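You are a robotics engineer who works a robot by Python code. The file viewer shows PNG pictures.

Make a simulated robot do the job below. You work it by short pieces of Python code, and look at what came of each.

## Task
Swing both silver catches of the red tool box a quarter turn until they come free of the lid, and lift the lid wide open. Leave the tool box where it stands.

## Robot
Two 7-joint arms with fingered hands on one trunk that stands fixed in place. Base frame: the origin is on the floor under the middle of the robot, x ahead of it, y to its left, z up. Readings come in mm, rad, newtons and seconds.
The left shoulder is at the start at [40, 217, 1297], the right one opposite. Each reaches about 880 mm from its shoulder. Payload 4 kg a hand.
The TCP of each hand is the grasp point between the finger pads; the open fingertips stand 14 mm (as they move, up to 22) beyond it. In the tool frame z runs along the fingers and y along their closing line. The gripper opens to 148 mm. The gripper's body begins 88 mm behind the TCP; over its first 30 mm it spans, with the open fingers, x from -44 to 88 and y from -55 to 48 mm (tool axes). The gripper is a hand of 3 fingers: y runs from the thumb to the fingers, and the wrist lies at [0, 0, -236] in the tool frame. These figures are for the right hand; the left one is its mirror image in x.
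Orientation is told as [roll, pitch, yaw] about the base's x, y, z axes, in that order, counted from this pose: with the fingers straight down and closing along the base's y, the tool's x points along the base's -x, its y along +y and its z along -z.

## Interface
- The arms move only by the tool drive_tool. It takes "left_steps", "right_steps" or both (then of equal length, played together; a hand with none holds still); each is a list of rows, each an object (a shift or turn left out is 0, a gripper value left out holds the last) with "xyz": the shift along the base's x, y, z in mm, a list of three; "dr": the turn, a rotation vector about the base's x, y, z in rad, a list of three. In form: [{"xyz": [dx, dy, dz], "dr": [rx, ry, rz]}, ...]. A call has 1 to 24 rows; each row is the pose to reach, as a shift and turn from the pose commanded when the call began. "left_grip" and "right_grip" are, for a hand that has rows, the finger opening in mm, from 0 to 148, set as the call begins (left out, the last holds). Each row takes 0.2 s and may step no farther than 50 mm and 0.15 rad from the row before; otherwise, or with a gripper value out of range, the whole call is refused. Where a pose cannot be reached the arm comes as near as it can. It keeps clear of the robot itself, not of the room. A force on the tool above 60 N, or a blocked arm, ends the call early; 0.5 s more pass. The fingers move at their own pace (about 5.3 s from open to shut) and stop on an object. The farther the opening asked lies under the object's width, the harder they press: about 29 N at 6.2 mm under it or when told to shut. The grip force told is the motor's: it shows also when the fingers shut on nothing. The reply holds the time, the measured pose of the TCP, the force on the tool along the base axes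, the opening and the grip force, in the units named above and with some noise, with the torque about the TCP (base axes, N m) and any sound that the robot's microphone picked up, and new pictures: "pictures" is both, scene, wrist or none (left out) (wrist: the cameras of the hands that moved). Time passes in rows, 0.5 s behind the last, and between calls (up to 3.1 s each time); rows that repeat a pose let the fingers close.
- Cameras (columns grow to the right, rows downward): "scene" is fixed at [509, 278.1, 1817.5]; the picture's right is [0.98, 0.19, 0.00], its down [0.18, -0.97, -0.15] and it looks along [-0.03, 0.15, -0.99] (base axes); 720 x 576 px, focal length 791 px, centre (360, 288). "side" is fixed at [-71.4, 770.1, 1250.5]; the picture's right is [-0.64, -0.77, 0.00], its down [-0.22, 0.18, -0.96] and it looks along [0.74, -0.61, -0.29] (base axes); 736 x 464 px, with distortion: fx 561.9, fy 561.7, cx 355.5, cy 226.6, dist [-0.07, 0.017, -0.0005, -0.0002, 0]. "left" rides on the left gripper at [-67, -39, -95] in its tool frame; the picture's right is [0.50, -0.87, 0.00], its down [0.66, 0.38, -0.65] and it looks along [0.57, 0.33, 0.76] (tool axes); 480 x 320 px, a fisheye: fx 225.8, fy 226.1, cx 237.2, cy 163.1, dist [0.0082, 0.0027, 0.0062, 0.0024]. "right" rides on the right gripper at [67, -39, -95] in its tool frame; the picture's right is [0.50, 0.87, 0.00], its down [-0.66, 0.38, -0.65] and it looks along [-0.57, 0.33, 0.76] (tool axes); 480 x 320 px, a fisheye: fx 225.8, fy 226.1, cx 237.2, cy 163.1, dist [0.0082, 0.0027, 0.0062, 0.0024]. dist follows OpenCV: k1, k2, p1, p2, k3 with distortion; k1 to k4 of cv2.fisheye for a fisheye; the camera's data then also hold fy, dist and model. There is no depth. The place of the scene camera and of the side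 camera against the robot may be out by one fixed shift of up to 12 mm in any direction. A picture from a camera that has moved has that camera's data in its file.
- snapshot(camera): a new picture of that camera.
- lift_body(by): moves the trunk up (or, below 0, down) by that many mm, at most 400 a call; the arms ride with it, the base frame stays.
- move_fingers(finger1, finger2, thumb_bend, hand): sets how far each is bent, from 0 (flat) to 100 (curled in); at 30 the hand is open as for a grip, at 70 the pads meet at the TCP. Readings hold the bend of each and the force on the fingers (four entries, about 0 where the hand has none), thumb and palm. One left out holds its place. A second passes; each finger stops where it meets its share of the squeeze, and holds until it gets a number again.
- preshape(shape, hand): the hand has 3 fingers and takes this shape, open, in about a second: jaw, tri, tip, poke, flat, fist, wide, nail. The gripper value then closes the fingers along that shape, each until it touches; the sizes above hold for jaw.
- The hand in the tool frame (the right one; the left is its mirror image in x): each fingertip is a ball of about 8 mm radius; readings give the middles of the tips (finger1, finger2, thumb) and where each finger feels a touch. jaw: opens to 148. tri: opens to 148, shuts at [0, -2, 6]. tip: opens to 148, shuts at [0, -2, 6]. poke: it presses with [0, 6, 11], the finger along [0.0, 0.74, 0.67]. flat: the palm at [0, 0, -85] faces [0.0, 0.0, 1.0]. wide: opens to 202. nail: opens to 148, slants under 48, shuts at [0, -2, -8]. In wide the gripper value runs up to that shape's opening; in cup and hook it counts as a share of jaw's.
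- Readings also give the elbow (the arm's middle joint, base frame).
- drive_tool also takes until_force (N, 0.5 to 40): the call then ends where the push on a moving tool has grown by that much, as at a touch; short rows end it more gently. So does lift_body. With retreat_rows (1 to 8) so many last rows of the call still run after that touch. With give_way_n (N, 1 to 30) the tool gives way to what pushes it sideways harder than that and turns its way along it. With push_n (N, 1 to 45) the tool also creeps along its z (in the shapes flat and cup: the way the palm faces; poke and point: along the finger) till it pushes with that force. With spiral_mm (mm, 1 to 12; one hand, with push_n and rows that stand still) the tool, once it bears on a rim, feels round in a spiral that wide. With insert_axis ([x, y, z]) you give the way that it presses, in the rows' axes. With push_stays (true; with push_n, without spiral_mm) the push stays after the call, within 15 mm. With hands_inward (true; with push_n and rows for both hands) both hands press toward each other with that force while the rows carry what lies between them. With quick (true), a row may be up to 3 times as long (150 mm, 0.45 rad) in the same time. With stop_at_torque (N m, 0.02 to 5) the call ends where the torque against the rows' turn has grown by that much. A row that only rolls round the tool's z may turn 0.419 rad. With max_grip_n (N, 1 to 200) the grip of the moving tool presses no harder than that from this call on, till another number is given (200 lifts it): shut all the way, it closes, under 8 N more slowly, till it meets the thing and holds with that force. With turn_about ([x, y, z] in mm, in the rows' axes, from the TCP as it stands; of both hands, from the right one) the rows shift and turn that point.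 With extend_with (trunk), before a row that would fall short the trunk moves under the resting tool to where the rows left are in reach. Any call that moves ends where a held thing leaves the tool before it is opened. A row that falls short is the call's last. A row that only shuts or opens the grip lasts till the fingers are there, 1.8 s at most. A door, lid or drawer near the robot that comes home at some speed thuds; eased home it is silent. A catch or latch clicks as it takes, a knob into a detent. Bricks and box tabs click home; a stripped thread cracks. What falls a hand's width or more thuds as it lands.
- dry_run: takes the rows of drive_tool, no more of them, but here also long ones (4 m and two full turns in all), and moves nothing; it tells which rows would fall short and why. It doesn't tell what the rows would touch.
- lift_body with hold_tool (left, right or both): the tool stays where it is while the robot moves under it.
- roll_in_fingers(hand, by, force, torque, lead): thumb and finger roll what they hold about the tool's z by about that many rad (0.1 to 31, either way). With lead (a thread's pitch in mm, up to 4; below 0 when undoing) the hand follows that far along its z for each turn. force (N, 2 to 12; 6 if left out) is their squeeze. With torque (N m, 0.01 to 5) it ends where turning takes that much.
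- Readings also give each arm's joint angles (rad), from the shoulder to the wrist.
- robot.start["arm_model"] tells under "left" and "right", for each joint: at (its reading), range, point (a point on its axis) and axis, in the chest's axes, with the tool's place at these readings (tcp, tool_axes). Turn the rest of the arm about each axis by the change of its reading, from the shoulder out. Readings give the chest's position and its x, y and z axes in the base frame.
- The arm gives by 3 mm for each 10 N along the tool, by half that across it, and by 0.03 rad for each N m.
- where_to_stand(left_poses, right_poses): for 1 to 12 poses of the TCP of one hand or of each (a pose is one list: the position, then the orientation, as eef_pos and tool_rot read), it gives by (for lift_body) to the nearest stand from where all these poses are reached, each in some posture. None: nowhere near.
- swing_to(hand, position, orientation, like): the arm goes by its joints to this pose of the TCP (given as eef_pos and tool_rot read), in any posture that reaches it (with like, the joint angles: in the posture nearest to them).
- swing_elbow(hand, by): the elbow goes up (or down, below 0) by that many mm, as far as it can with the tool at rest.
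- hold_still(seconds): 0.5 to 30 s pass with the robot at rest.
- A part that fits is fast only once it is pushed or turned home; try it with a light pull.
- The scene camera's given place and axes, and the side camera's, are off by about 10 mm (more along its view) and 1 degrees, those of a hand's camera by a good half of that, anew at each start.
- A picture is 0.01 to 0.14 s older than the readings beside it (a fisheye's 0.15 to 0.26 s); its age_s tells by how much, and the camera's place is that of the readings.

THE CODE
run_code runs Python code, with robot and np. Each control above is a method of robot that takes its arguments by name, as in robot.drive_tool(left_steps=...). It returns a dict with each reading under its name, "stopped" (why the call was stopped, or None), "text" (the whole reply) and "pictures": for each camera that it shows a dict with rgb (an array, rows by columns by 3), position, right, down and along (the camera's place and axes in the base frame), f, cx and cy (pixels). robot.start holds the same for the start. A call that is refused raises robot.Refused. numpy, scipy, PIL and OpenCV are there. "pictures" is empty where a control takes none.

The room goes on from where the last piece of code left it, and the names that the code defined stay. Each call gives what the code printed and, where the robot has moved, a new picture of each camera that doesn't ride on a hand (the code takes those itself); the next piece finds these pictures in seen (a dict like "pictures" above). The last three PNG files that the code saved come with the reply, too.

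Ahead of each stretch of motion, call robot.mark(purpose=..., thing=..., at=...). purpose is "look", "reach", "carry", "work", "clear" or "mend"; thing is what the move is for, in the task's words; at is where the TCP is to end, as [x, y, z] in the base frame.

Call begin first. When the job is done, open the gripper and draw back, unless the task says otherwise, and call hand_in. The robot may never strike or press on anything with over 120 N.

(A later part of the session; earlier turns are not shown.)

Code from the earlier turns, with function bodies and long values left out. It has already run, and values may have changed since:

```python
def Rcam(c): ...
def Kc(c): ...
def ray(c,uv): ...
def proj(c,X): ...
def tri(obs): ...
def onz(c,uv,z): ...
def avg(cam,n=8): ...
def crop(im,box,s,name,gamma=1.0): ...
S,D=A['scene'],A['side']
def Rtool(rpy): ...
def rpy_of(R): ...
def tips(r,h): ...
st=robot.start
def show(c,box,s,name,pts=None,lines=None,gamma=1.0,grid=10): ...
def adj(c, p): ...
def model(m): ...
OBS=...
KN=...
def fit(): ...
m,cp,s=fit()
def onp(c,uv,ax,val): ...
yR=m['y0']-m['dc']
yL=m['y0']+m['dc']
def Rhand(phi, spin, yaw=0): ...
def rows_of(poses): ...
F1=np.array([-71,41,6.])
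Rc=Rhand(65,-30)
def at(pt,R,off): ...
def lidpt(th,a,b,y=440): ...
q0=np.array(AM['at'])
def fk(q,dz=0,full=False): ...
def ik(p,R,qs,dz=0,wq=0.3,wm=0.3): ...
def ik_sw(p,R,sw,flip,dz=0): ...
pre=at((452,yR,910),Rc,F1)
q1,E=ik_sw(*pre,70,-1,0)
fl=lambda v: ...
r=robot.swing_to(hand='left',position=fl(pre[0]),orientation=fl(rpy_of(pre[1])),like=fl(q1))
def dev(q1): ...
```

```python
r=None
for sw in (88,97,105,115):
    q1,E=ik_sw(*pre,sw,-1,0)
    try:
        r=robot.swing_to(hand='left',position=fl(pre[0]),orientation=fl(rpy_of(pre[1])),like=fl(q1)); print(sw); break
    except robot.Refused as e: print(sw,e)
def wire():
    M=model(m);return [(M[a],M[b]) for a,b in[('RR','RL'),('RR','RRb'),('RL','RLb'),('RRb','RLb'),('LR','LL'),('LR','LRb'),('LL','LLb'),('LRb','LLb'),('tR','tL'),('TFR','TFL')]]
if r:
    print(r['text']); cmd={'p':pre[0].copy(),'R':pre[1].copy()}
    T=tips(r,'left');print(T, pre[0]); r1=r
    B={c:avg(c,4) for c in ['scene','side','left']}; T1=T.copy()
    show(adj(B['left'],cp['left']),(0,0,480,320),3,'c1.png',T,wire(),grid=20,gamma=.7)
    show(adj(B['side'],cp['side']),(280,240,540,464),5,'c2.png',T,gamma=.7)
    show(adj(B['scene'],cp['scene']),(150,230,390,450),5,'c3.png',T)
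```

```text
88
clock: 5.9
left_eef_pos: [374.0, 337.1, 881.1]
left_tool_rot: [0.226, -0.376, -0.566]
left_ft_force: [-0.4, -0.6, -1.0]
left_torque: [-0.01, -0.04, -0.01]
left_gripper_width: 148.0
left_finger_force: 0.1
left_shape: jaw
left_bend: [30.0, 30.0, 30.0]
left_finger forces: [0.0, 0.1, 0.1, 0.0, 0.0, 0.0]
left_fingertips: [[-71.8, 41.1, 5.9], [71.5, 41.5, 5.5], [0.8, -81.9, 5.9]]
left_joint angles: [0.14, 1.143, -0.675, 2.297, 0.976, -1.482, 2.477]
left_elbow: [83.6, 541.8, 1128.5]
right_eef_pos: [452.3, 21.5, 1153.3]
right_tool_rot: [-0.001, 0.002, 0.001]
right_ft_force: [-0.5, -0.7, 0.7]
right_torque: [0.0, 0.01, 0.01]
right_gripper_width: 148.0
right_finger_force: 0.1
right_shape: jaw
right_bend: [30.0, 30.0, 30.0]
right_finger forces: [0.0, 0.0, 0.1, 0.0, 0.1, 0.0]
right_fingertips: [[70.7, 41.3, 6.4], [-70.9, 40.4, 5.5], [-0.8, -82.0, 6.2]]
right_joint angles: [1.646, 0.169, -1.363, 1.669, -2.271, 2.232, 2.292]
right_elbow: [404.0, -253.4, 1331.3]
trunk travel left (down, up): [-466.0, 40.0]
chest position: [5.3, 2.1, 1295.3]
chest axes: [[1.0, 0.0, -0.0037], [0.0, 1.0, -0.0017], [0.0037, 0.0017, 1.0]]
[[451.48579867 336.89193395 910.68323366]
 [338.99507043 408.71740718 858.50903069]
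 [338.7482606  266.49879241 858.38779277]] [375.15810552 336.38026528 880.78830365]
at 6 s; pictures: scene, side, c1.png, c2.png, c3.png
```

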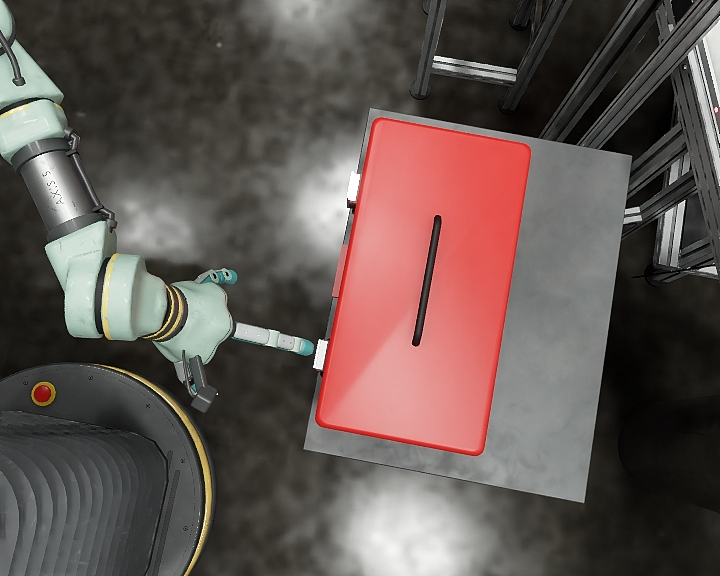

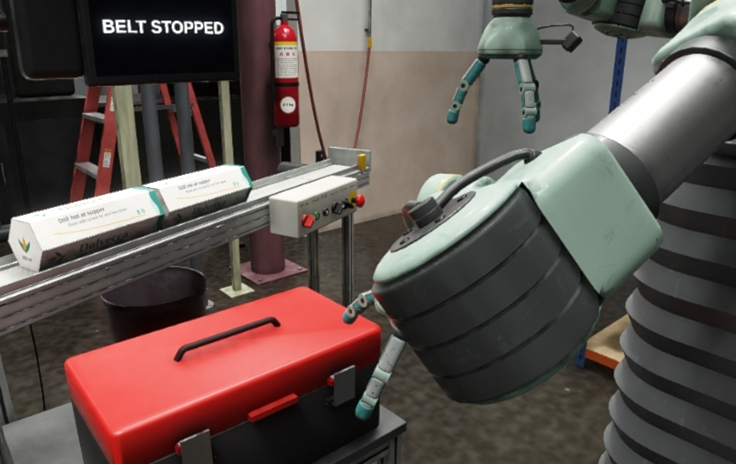

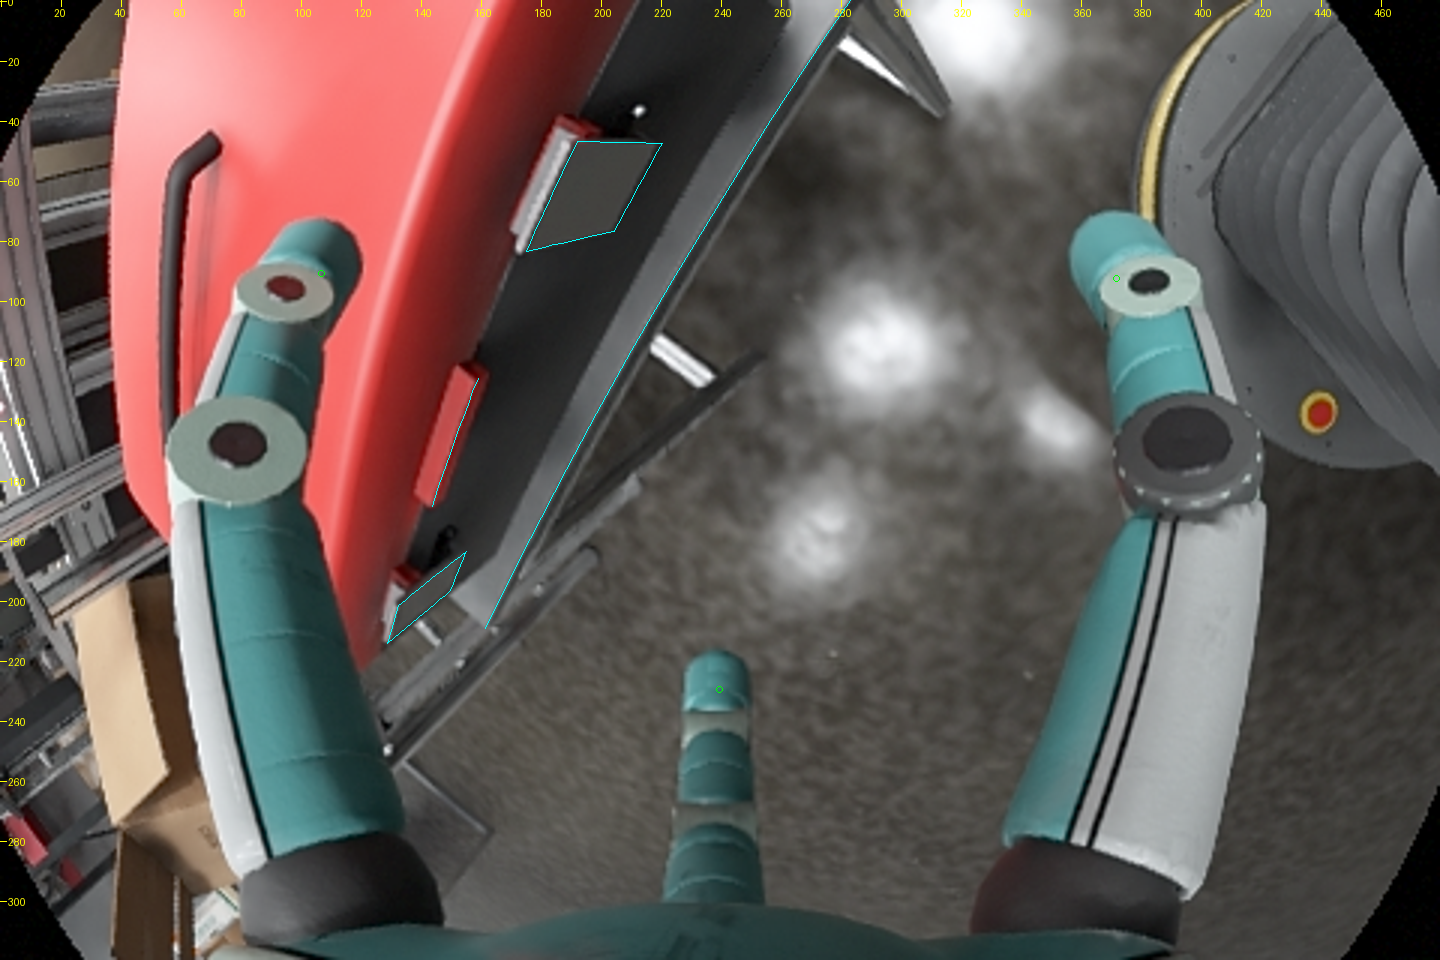

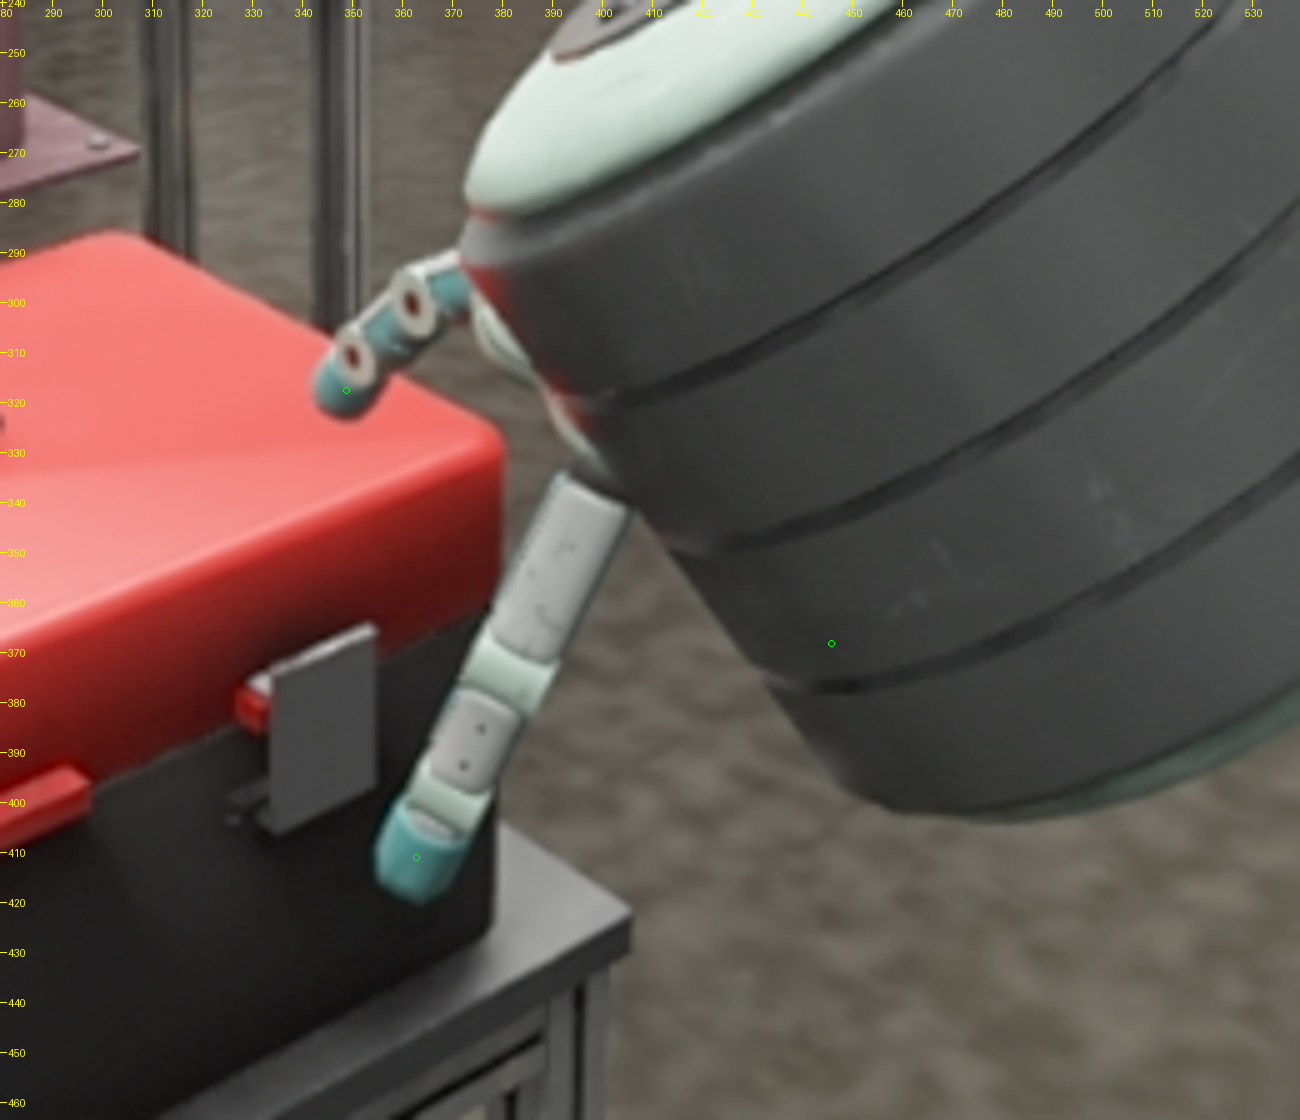

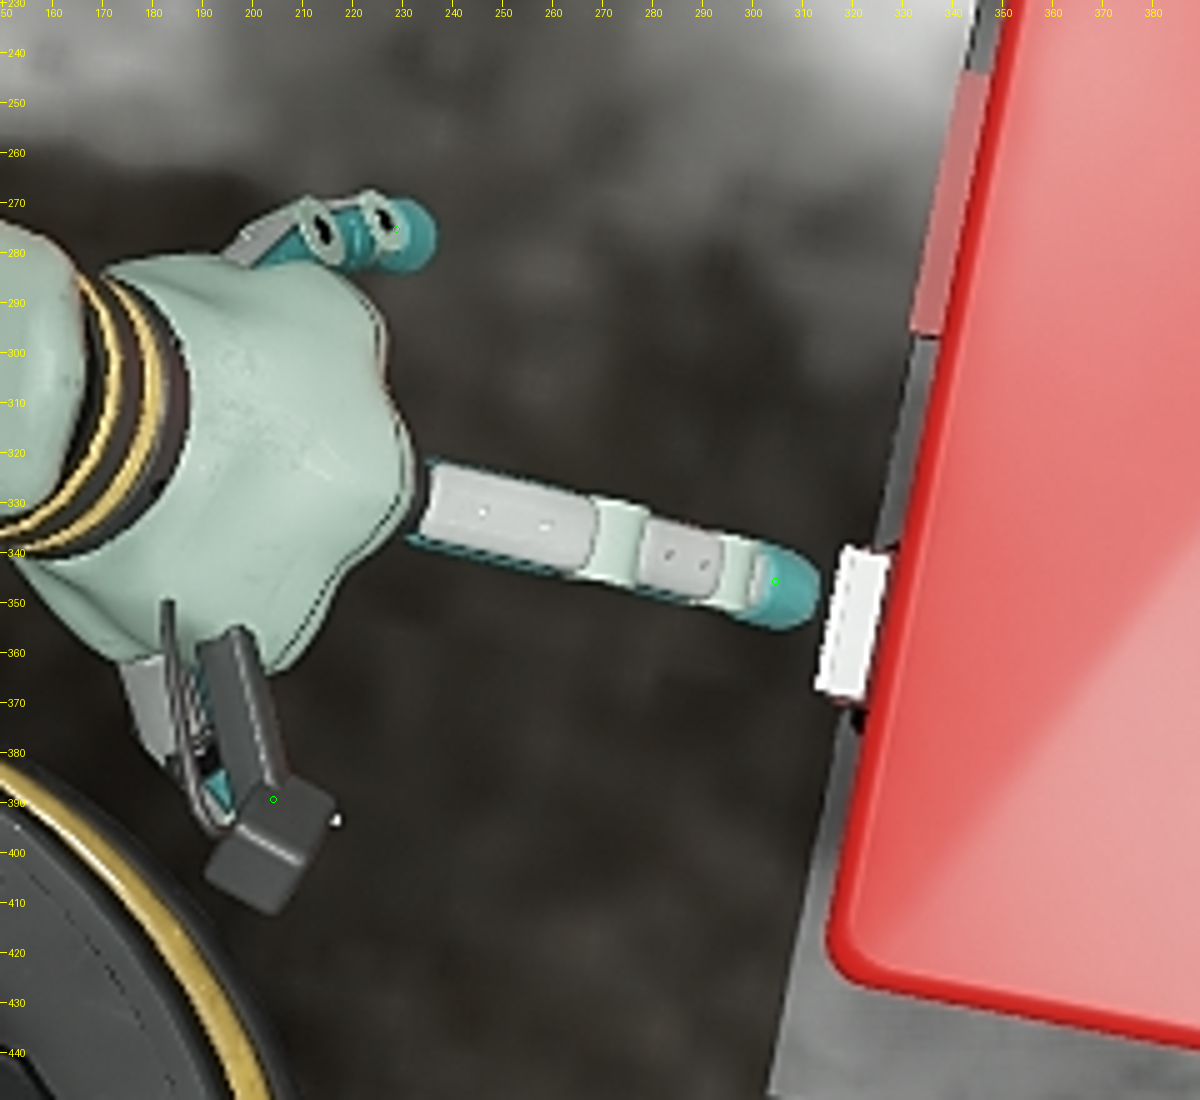

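```python
B['left']=avg('left',10)
KN+=[('scene',S,T1[:2],[(305.3,347),(230,276.5)],0.8),('side',D,T1[:2],[(348.6,317.3),(362.3,412)],0.8)]
m,cp,s=fit()
S2,D2=adj(S,cp['scene']),adj(D,cp['side']);L2=adj(B['left'],cp['left'])
show(L2,(155,22,235,92),14,'c1.png',gamma=.55,grid=5)
show(L2,(115,112,175,222),10,'c2.png',gamma=.55,grid=5)
```

```text
{'x0': (459.437, 0.84), 'y0': (449.024, 0.74), 'yaw': (-0.0, 0.0), 'zc': (826.715, 1.25), 'dc': (111.895, 0.44), 'wc': (18.216, 0.27), 'xt': (5.408, 0.56), 'wt': (35.181, 0.44), 'zt': (814.714, 1.42), 'xh': (118.911, 0.73), 'wh': (78.926, 0.52), 'zh': (861.841, 1.38), 'xtab': (0.547, 0.75), 'wtab': (258.395, 1.0), 'ztab': (679.124, 2.26), 'xtab2': (402.745, 1.79), 'ytab': (19.09, 0.79), 'zb': (775.065, 1.62)}
scene [-0.001 -0.012 -0.001  6.788  3.349 -6.885]
side [ 0.013 -0.01  -0.     2.812 -2.985  1.996]
left [ 0.001  0.013  0.001  0.085  2.009 -2.841]
right [-0.008 -0.009 -0.003  0.422  5.226 17.107]
rms 0.594083261494831 2.9077693622382603
at 6 s; pictures: c1.png, c2.png
```

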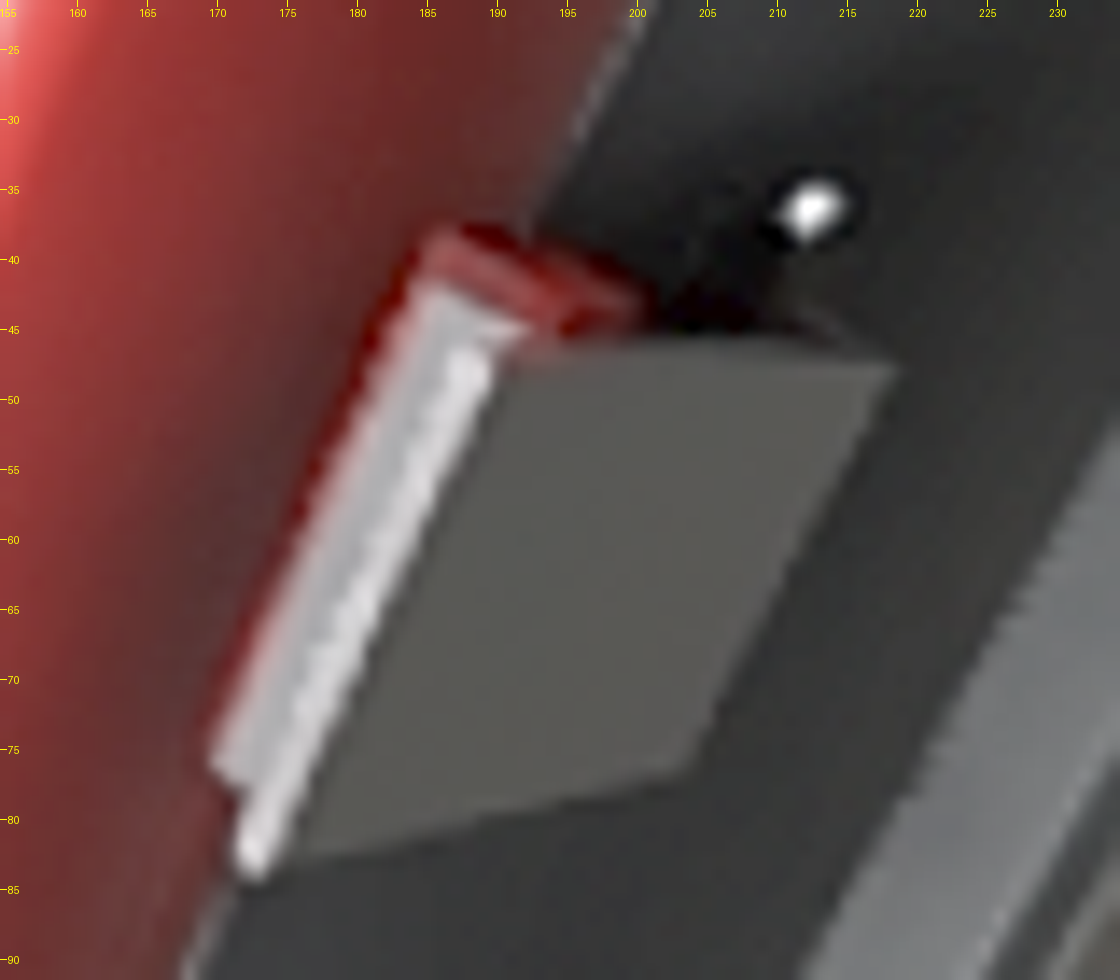

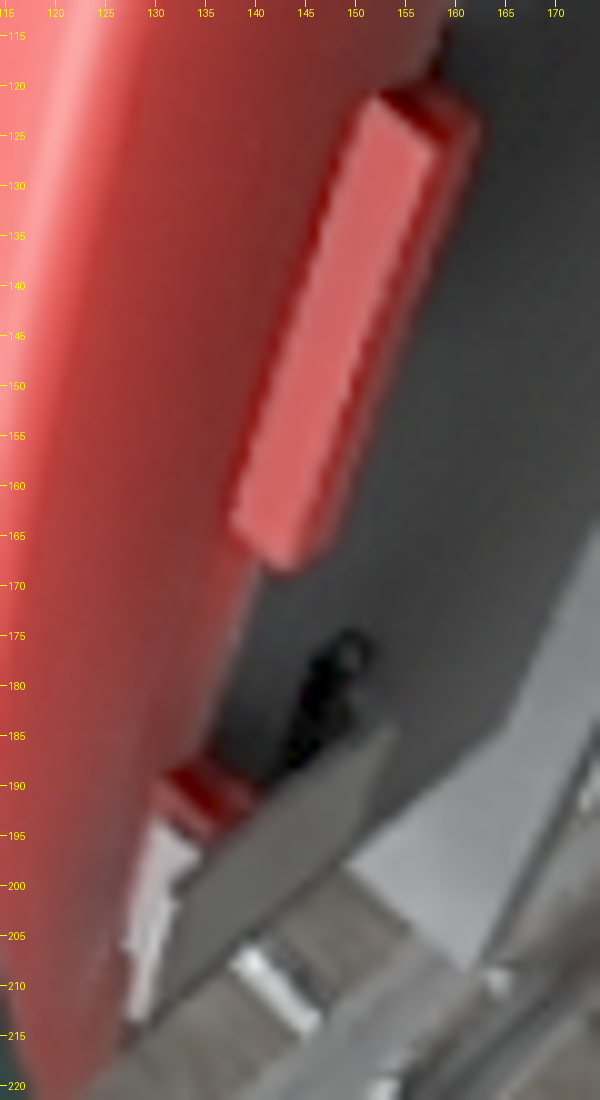

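```python
OBS.append(('left',B['left'],{'RR':(190,47.6),'RL':(173.6,84.8),'RRb':(219,47.5),'RLb':(203.3,76.6),'tR':(158.3,126),'tL':(143.3,169),'LRb':(154.3,183.3),'LR':(132,201.3),'LL':(128.7,214.3),'TFL':(161.3,208.7),'hR':(70.5,47)}))
m,cp,s=fit()
S2,D2=adj(S,cp['scene']),adj(D,cp['side']);L2=adj(B['left'],cp['left'])
yR=m['y0']-m['dc']; yL=m['y0']+m['dc']
for w in (21,22,23,24,25): print('pin',w,onp(D2,(326.2,403.3),1,yR+w),onp(L2,(212.6,36.3),1,yR-w),onp(L2,(149.5,177),1,yL-w))
print('lip inner',onp(L2,(187.5,45.8),1,yR-18),onp(L2,(170.8,83),1,yR+18))
print('hook inner',onp(L2,(185,41.2),1,yR-18),onp(L2,(169.2,76.3),1,yR+18),'hook outer',onp(L2,(192.8,45),1,yR-18))
print('lug inner top',onp(L2,(185.7,37.6),1,yR-20),'lug outer bot',onp(L2,(201,42.6),1,yR-20))
print('tab inner top',onp(L2,(151.7,120.4),1,m['y0']-35),onp(L2,(137.3,163.7),1,m['y0']+35),'outer bot',onp(L2,(162.7,124),1,m['y0']-35))
print('seam',onp(L2,(197,29),0,475),onp(L2,(165,100),0,475),onp(L2,(137.5,175),0,475))
print('lid back',onp(S2,(530.3,152),2,850),onp(S2,(483.5,446),2,850))
```

```text
{'x0': (459.751, 0.79), 'y0': (448.932, 0.68), 'yaw': (-0.0, 0.0), 'zc': (827.093, 1.0), 'dc': (111.8, 0.37), 'wc': (18.221, 0.22), 'xt': (5.241, 0.45), 'wt': (35.271, 0.37), 'zt': (814.86, 1.1), 'xh': (118.853, 0.66), 'wh': (78.973, 0.45), 'zh': (862.274, 1.04), 'xtab': (0.669, 0.71), 'wtab': (258.325, 0.89), 'ztab': (679.673, 1.85), 'xtab2': (402.763, 1.64), 'ytab': (19.112, 0.75), 'zb': (775.441, 1.2)}
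scene [-0.001 -0.012 -0.002  6.263  3.309 -7.051]
side [ 0.013 -0.01  -0.001  2.913 -2.607  2.322]
left [ 0.002  0.016 -0.001  1.571  2.251 -3.057]
right [-0.007 -0.009 -0.003  0.45   5.161 17.061]
rms 0.5841528049153806 2.947708590000957
pin 21 [476.2 358.1 772.9] [481.  316.1 757.8] [472.4 539.7 774.6]
pin 22 [474.9 359.1 774.1] [478.6 315.1 762.5] [472.  538.7 775.4]
pin 23 [473.6 360.1 775.3] [476.3 314.1 767.3] [471.6 537.7 776.1]
pin 24 [472.2 361.1 776.5] [473.9 313.1 772. ] [471.2 536.7 776.9]
pin 25 [470.9 362.1 777.6] [471.6 312.1 776.7] [470.8 535.7 777.7]
lip inner [463.2 319.1 826.6] [461.8 355.1 828.7]
hook inner [471.8 319.1 819.3] [471.3 355.1 820.3] hook outer [464.6 319.1 816.7]
lug inner top [475.1 317.1 815.6] lug outer bot [465.8 317.1 803.1]
tab inner top [475.7 413.9 814.1] [475.4 483.9 815.4] outer bot [465.1 413.9 806.9]
seam [475.  307.7 805. ] [475.  389.  804.5] [475.  512.8 807.2]
lid back [682.4 639.1 850. ] [682.2 262.5 850. ]
at 6 s; pictures: none, as the robot has not moved
```

```python
F1=np.array([-71.6,41.2,5.9])
HC=np.array([471.2,777.3])
def arc(y,b,rad=52): return at((HC[0]-rad*np.sin(np.radians(b)),y,HC[1]+rad*np.cos(np.radians(b))),Rc,F1)
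def brief(r):
    print('stopped',r['stopped'],'| t',r['clock'],'| pos',r['left_eef_pos'],'F',r['left_ft_force'],'T',r['left_torque'],'ff',r['left_finger forces'],'w',r['left_gripper_width'])
    print('  tips',tips(r,'left').round(1).tolist(),'q',r['left_joint angles'],'elbow',r['left_elbow'],'chest',r['chest position'])
    for k in r:
        if k not in st and k!='pictures': print('  ',k,r[k])
    for l in r['text'].split('\n'):
        if l.split(':')[0] not in r: print('  >',l)
def go(poses,**kw):
    r=robot.drive_tool(left_steps=rows_of(poses),**kw)
    if r['stopped'] is None: cmd['p'],cmd['R']=poses[-1][0].copy(),poses[-1][1].copy()
    else: cmd['p'],cmd['R']=np.array(r['left_eef_pos'],float),Rtool(r['left_tool_rot'])
    brief(r); print('  err',(np.array(r['left_eef_pos'])-poses[-1][0]).round(1)); return r
def look(g=.7,name='c1.png'):
    c=adj(avg('left',3),cp['left']); show(c,(0,0,480,320),3,name,None,None,grid=20,gamma=g); return c
r=go([at((x,yR,z),Rc,F1) for x,z in[(455,898),(460,877),(464,857),(465.7,845),(466.2,840)]])
robot.mark(purpose='work',thing='right silver catch of the red tool box',at=fl(arc(yR,90)[0]))
r=go([at((466.3,yR,835),Rc,F1),at((466,yR,831),Rc,F1),arc(yR,9),arc(yR,14),arc(yR,19)],until_force=12)
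c=look()
show(adj(avg('side',3),cp['side']),(290,320,420,440),8,'c2.png',tips(r,'left')[:1],gamma=.6)
```

```text
stopped None | t 7.4 | pos [388.7, 338.5, 810.6] F [-0.1, 0.2, -0.1] T [-0.01, 0.02, 0.0] ff [0.0, 0.1, 0.1, 0.0, 0.0, 0.1] w 148.0
  tips [[466.2, 338.3, 840.2], [353.7, 410.1, 788.0], [353.4, 267.9, 787.9]] q [0.113, 1.028, -0.735, 2.082, 0.812, -1.311, 2.349] elbow [82.8, 519.4, 1097.0] chest [5.4, 2.0, 1295.5]
   left joints allow a turn about the tool's z of [6.283, -1.745]
  err [-0.1  1.2  0.2]
stopped None | t 9.0 | pos [376.0, 335.8, 797.4] F [0.3, 0.3, 3.9] T [0.0, -0.31, -0.01] ff [4.2, 0.1, 0.0, 0.0, 0.0, 0.0] w 148.0
  tips [[455.0, 335.1, 829.7], [341.2, 407.5, 774.7], [340.9, 265.3, 774.2]] q [0.059, 1.023, -0.731, 2.077, 0.742, -1.265, 2.354] elbow [74.7, 516.2, 1097.2] chest [3.7, 1.1, 1297.1]
   left_touch [[-72.2, 40.9, 9.8], None, None]
   left joints allow a turn about the tool's z of [6.283, -1.745]
  err [-0.9 -1.5  0.5]
at 10 s; pictures: scene, side, c1.png, c2.png
```

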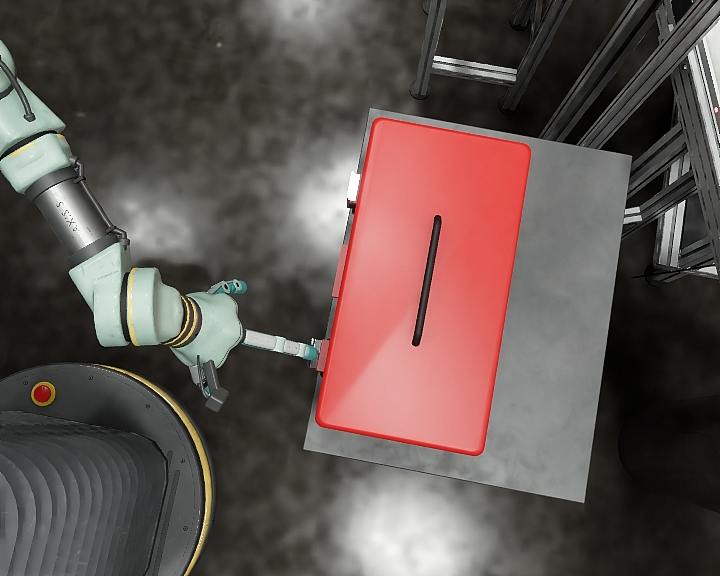

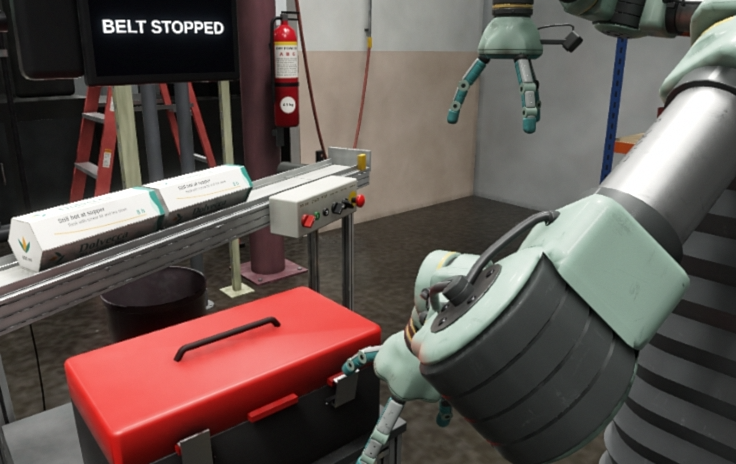

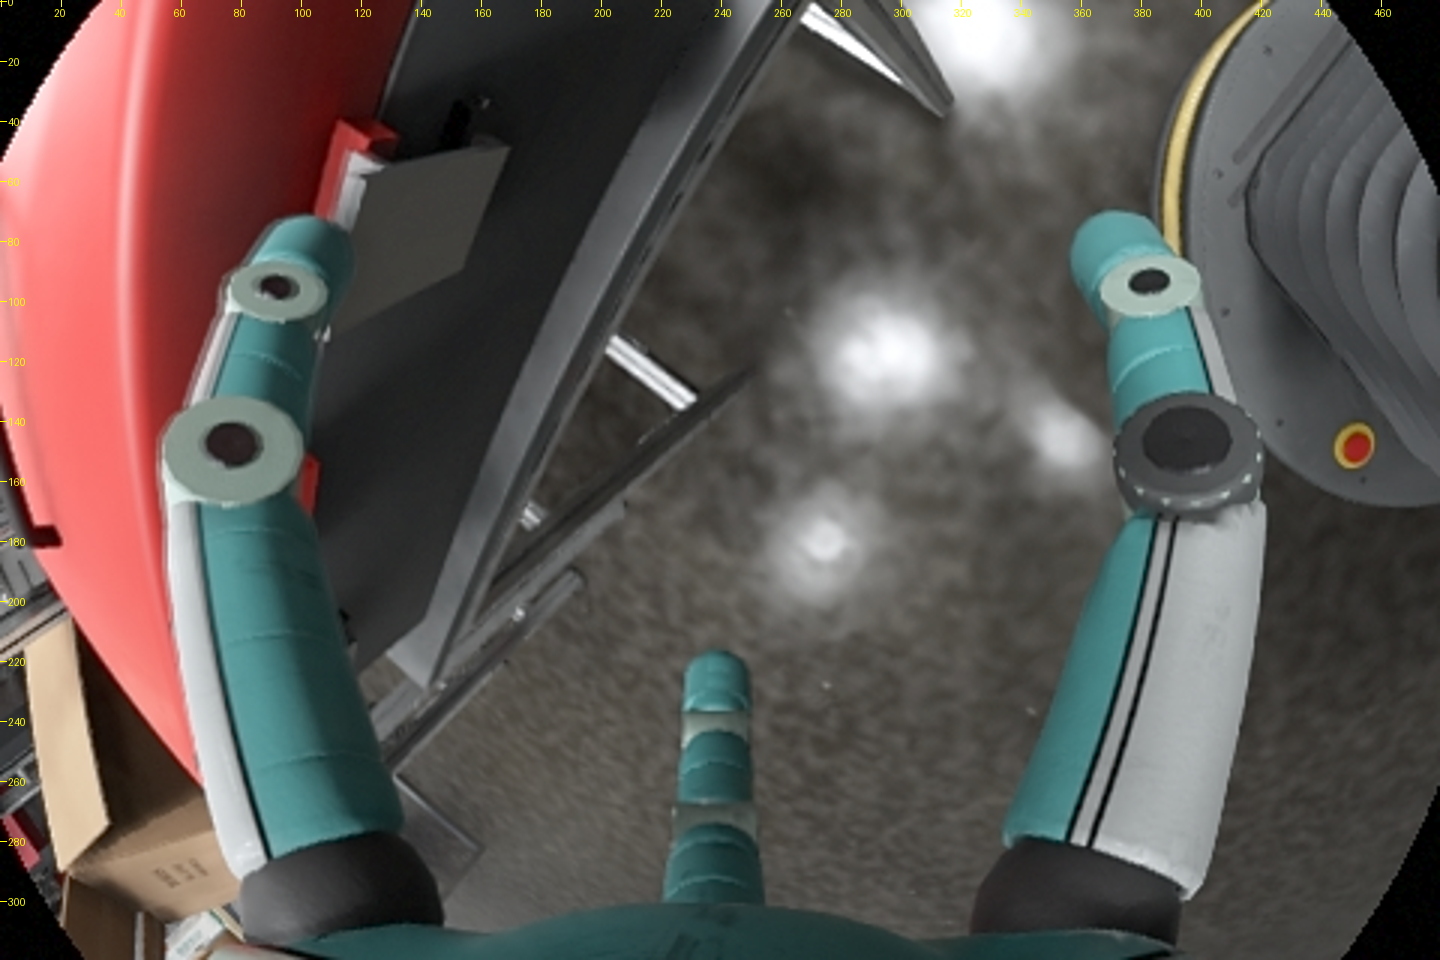

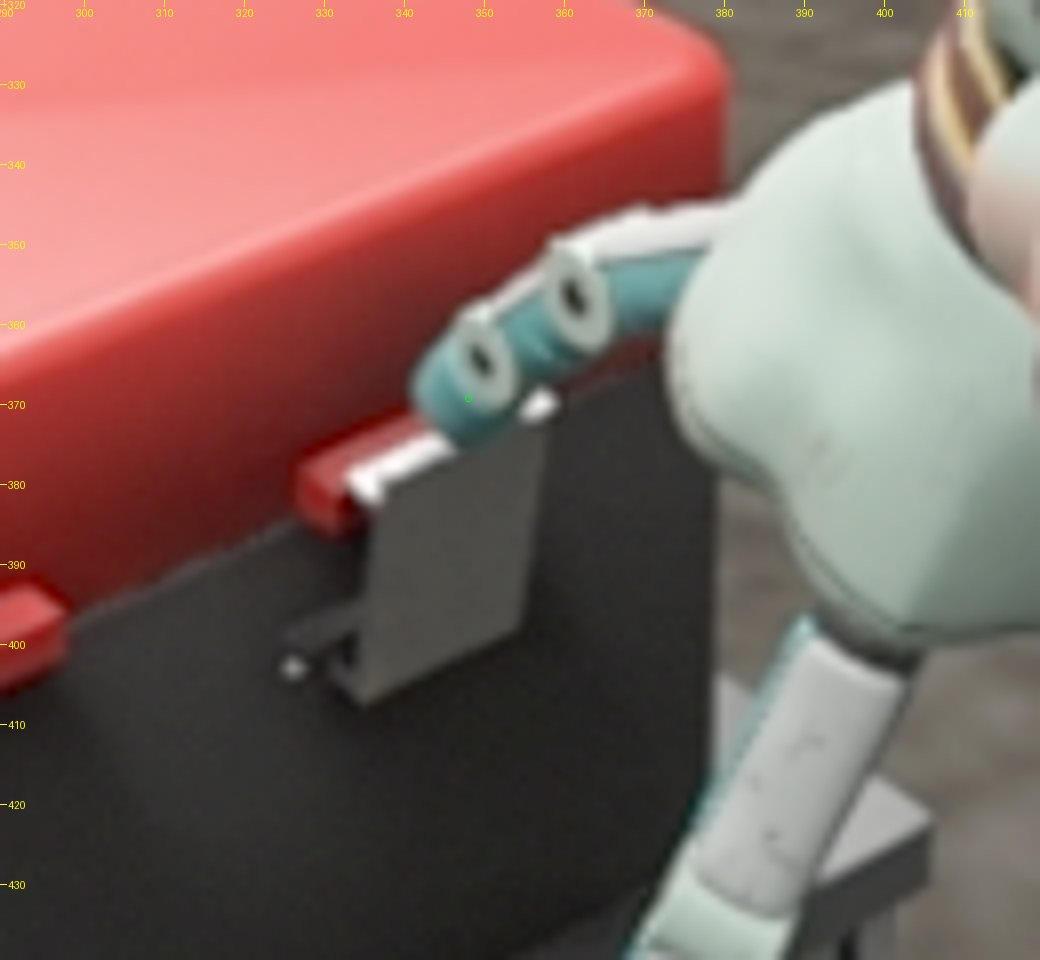

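```python
def cpt(al,u,v,y):
    a=np.radians(al); return np.array([HC[0]+u*np.cos(a)-v*np.sin(a),y,HC[1]+u*np.sin(a)+v*np.cos(a)])
def cw(al,y):
    c=[cpt(al,-11.5,-1.8,y-18),cpt(al,-11.5,50,y-18),cpt(al,-11.5,50,y+18),cpt(al,-11.5,-1.8,y+18)]
    return [(c[i],c[(i+1)%4]) for i in range(4)]
def cpose(al,y):
    off=np.array([np.interp(al,[10,40,90],[.5,2,2]),0,np.interp(al,[10,40,90],[2,4.3,5])])
    return at(cpt(al,-8.5,50,y)+off,Rc,F1)
r=go([cpose(a,yR) for a in np.linspace(15.5,90,15)],until_force=8)
c=adj(avg('left',3),cp['left']); show(c,(0,0,240,200),5,'c1.png',None,cw(90,yR),grid=20,gamma=.6)
show(adj(avg('side',3),cp['side']),(290,344,420,464),8,'c2.png',tips(r,'left')[:1],cw(90,yR),gamma=.6)
```

```text
stopped None | t 13.0 | pos [345.4, 337.7, 745.0] F [-1.2, -0.1, 1.5] T [0.03, -0.19, 0.01] ff [2.9, 0.0, 0.0, 0.1, 0.0, 0.1] w 147.1
  tips [[422.2, 337.1, 774.4], [310.4, 409.3, 722.4], [310.3, 267.1, 721.9]] q [-0.052, 0.97, -0.744, 1.977, 0.564, -1.119, 2.33] elbow [47.9, 505.3, 1071.5] chest [3.2, 1.2, 1297.1]
   left_touch [[-74.3, 42.7, 11.9], None, None]
   left joints allow a turn about the tool's z of [6.283, -2.094]
  err [-0.4  0.4  0.8]
at 13 s; pictures: scene, side, c1.png, c2.png
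```

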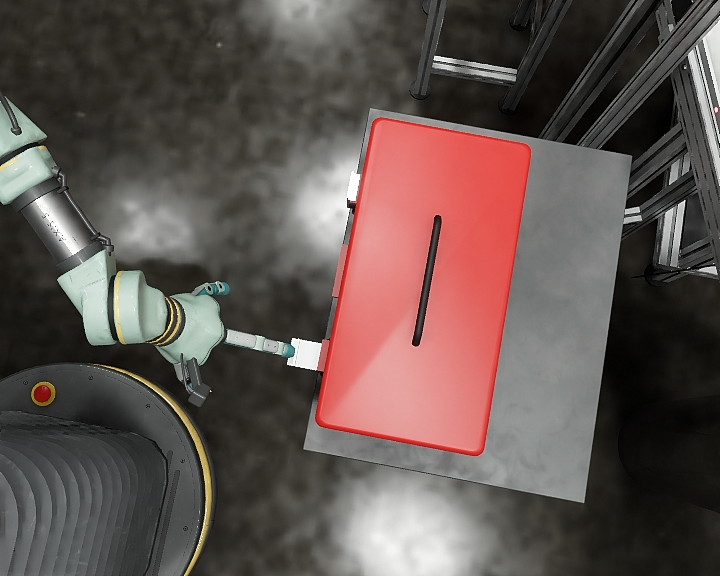

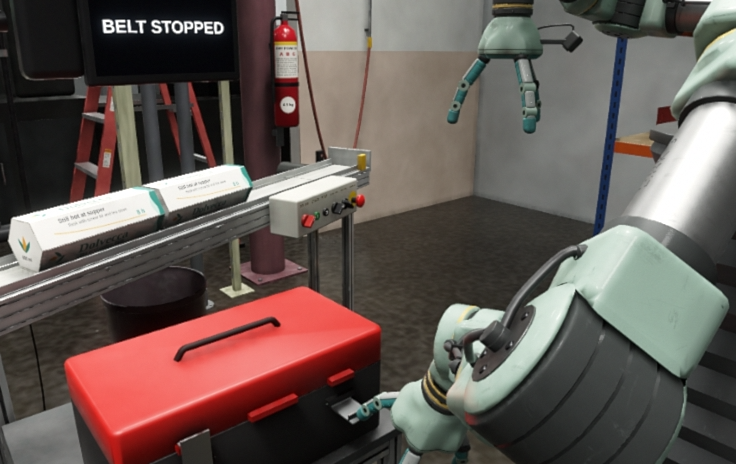

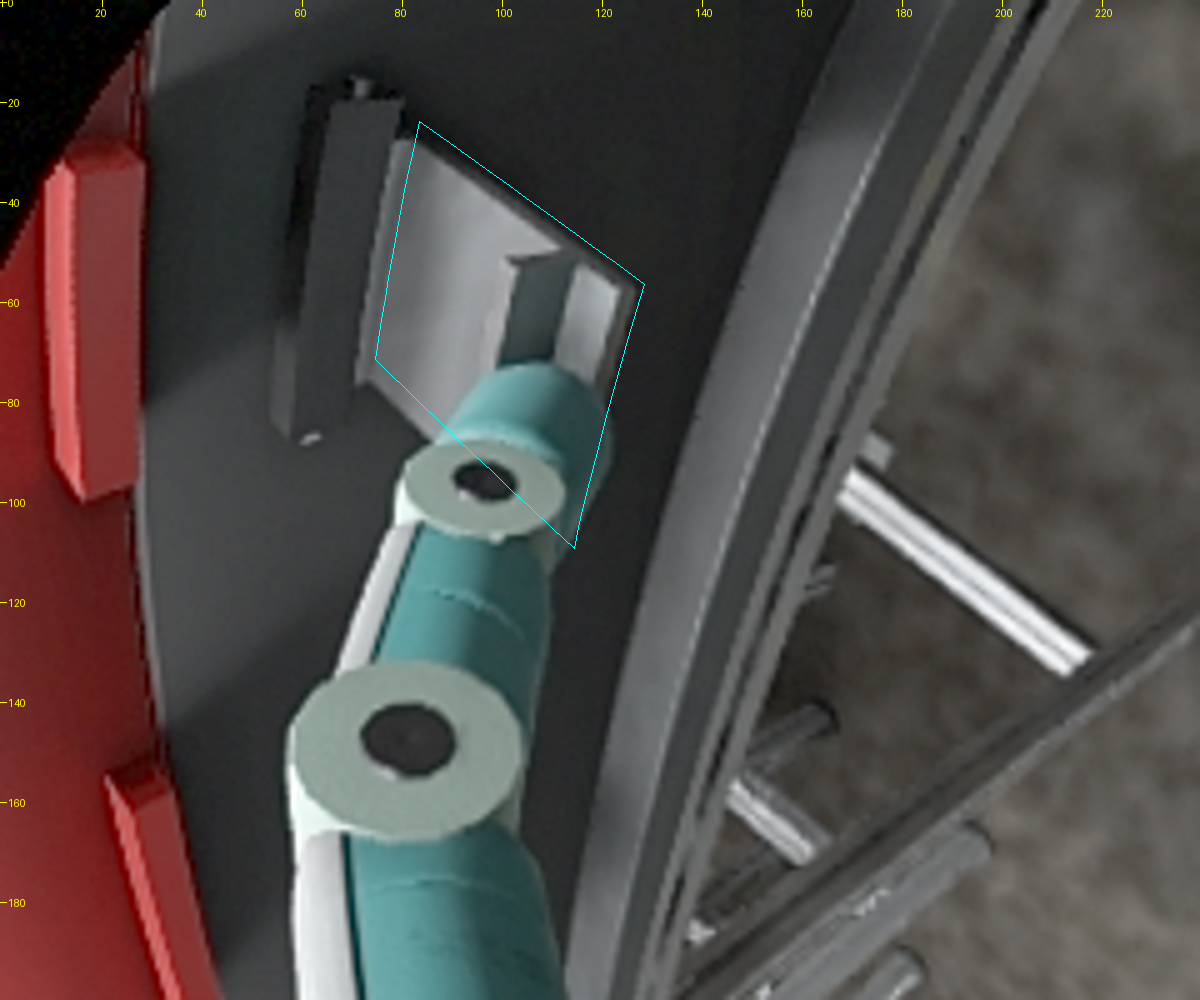

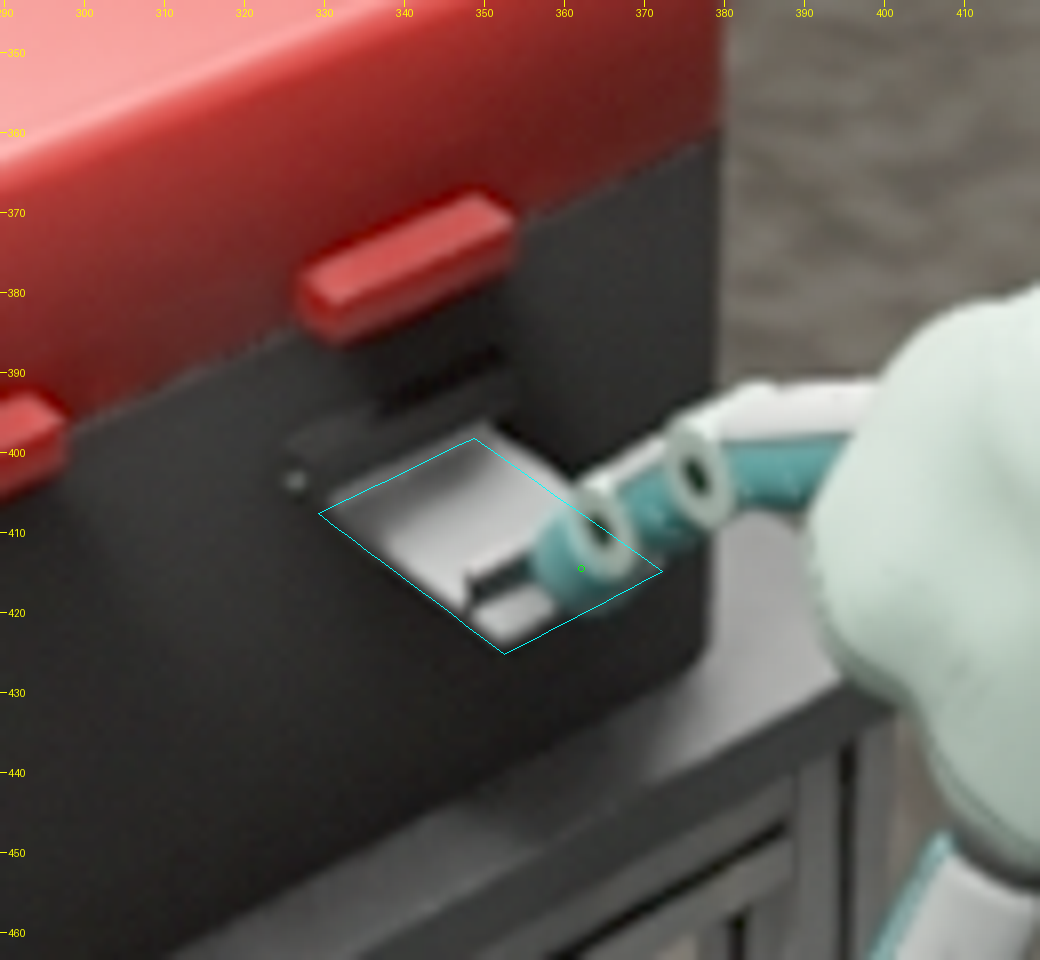

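```python
from scipy.interpolate import CubicSpline, PchipInterpolator
def path(pts,n):
    pts=np.array(pts,float);d=np.r_[0,np.cumsum(np.linalg.norm(np.diff(pts,axis=0),axis=1))]
    f=PchipInterpolator(d,pts);t=np.linspace(0,1,n+1)[1:];t=.25*t+.75*(3*t*t-2*t**3);return f(t*d[-1])
pp=path([(423.2,yR,773.8),(420,yR+2,795),(424,yR+40,830),(442,yR+140,860),(460,yL-8,859),(465.5,yL,847),(466.2,yL,840)],12)
ps=[at(p,Rc,F1) for p in pp]
d=robot.dry_run(left_steps=rows_of(ps+[cpose(a,yL) for a in(10,30,50,70,90)]));print(d['text'])
if 'fall short' not in d['text'] or 'no row' in d['text']:
    robot.mark(purpose='reach',thing='left silver catch of the red tool box',at=fl(ps[-1][0]))
    r=go(ps)
    c=adj(avg('left',3),cp['left']); show(c,(0,0,240,200),5,'c1.png',None,cw(0,yL),grid=20,gamma=.6)
```

```text
every row is in reach
left fingertips at the last pose, as now bent (base frame): [[423.0, 561.0, 773.0], [311.0, 632.0, 721.0], [311.0, 490.0, 721.0]]
stopped None | t 15.9 | pos [388.9, 559.5, 811.3] F [-0.3, 0.0, 0.2] T [0.01, 0.01, -0.01] ff [0.1, 0.0, 0.0, 0.1, 0.0, 0.0] w 147.3
  tips [[465.3, 559.5, 841.8], [353.9, 631.1, 788.6], [353.7, 488.9, 788.6]] q [0.073, 1.367, -0.754, 1.58, 1.276, -0.56, 1.513] elbow [69.0, 569.9, 1202.9] chest [4.6, 2.0, 1295.0]
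   left joints allow a turn about the tool's z of [4.538, -1.571]
  err [ 0.1 -1.4  0.9]
at 16 s; pictures: scene, side, c1.png
```

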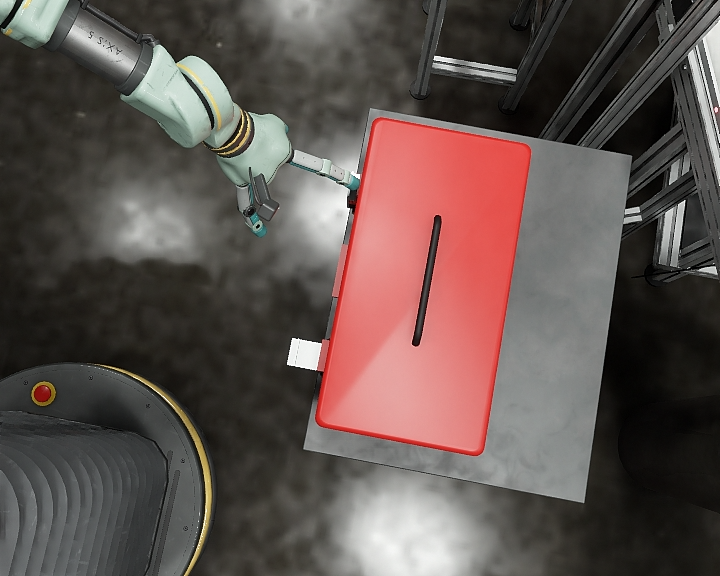

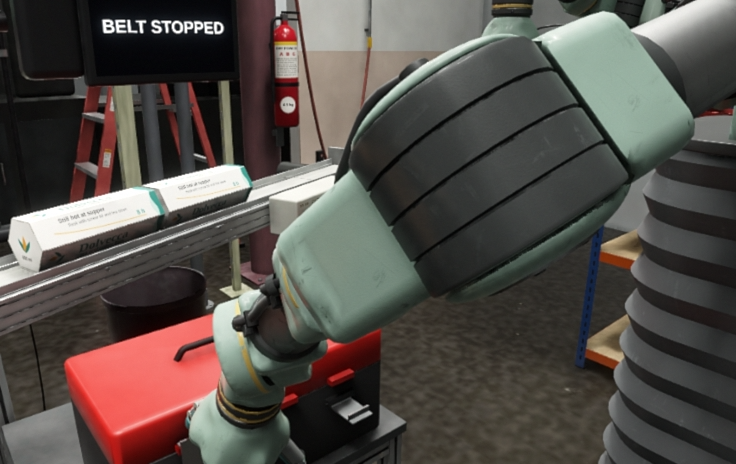

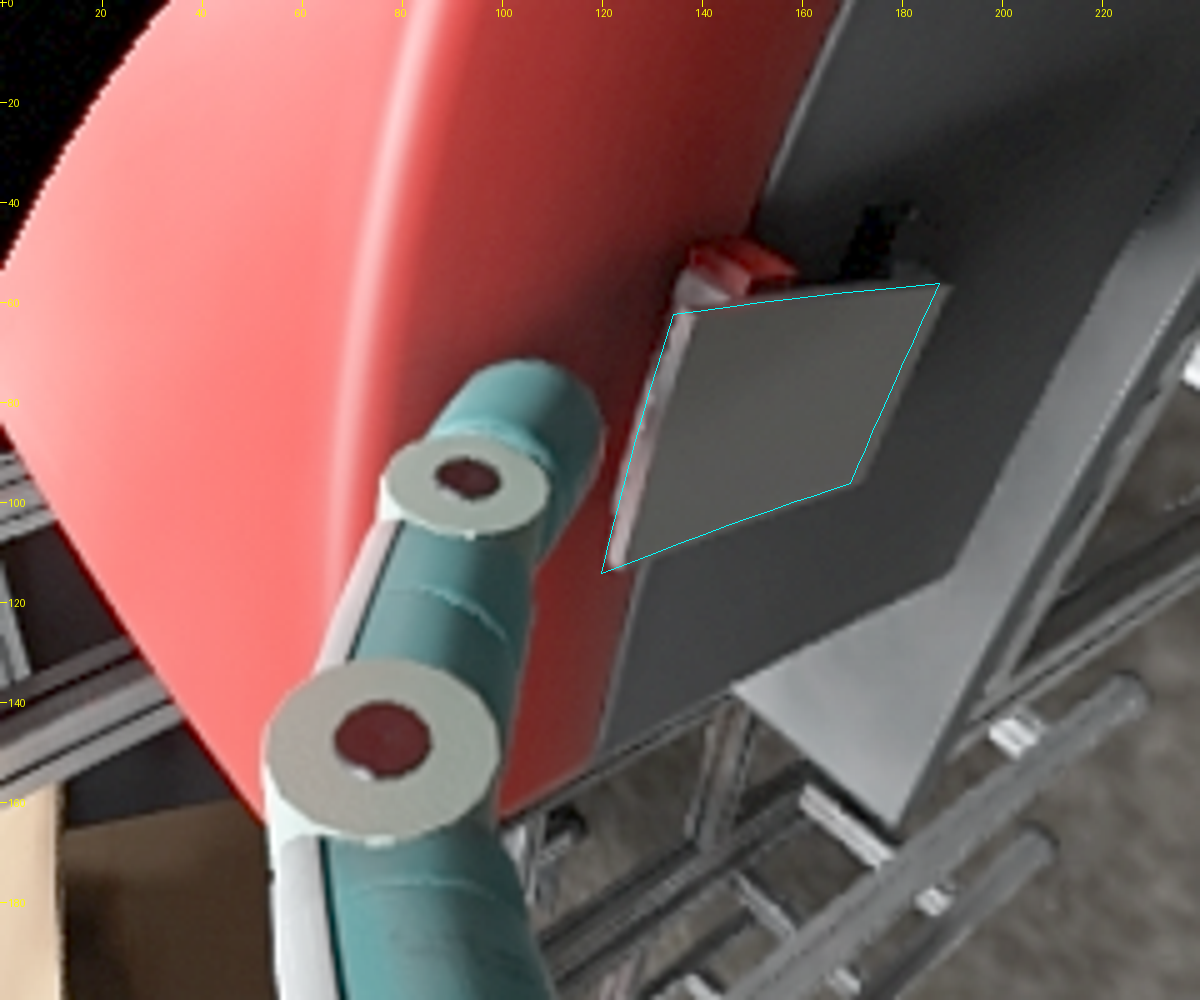

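```python
dd=np.array([0.3,0,-2.])
ps=[at((466.3,yL,835),Rc,F1),at((466,yL,830.5),Rc,F1),arc(yL,9),arc(yL,14),arc(yL,19)]+[cpose(a,yL) for a in np.linspace(15.5,90,15)]
ps=[(p+dd*w,R) for (p,R),w in zip(ps,np.interp(range(20),[0,8,19],[1,1,.3]))]
robot.mark(purpose='work',thing='left silver catch of the red tool box',at=fl(ps[-1][0]))
r=go(ps,until_force=14)
c=adj(avg('left',3),cp['left']); show(c,(0,0,240,200),5,'c1.png',None,cw(90,yL),grid=20,gamma=.6)
```

```text
stopped None | t 20.6 | pos [343.4, 561.2, 746.0] F [-6.0, 0.3, 6.4] T [0.01, -0.7, 0.01] ff [9.2, 0.0, 0.0, 0.0, 0.1, 0.1] w 147.7
  tips [[420.7, 561.1, 778.2], [308.8, 632.8, 722.7], [308.6, 490.6, 722.7]] q [-0.056, 1.278, -0.771, 1.471, 1.114, -0.353, 1.491] elbow [52.6, 559.4, 1170.4] chest [1.7, 2.3, 1295.6]
   left_touch [[-79.7, 46.0, 9.7], None, None]
   left joints allow a turn about the tool's z of [6.283, -1.745]
  err [-2.5  0.3  2.4]
at 21 s; pictures: scene, side, c1.png
```

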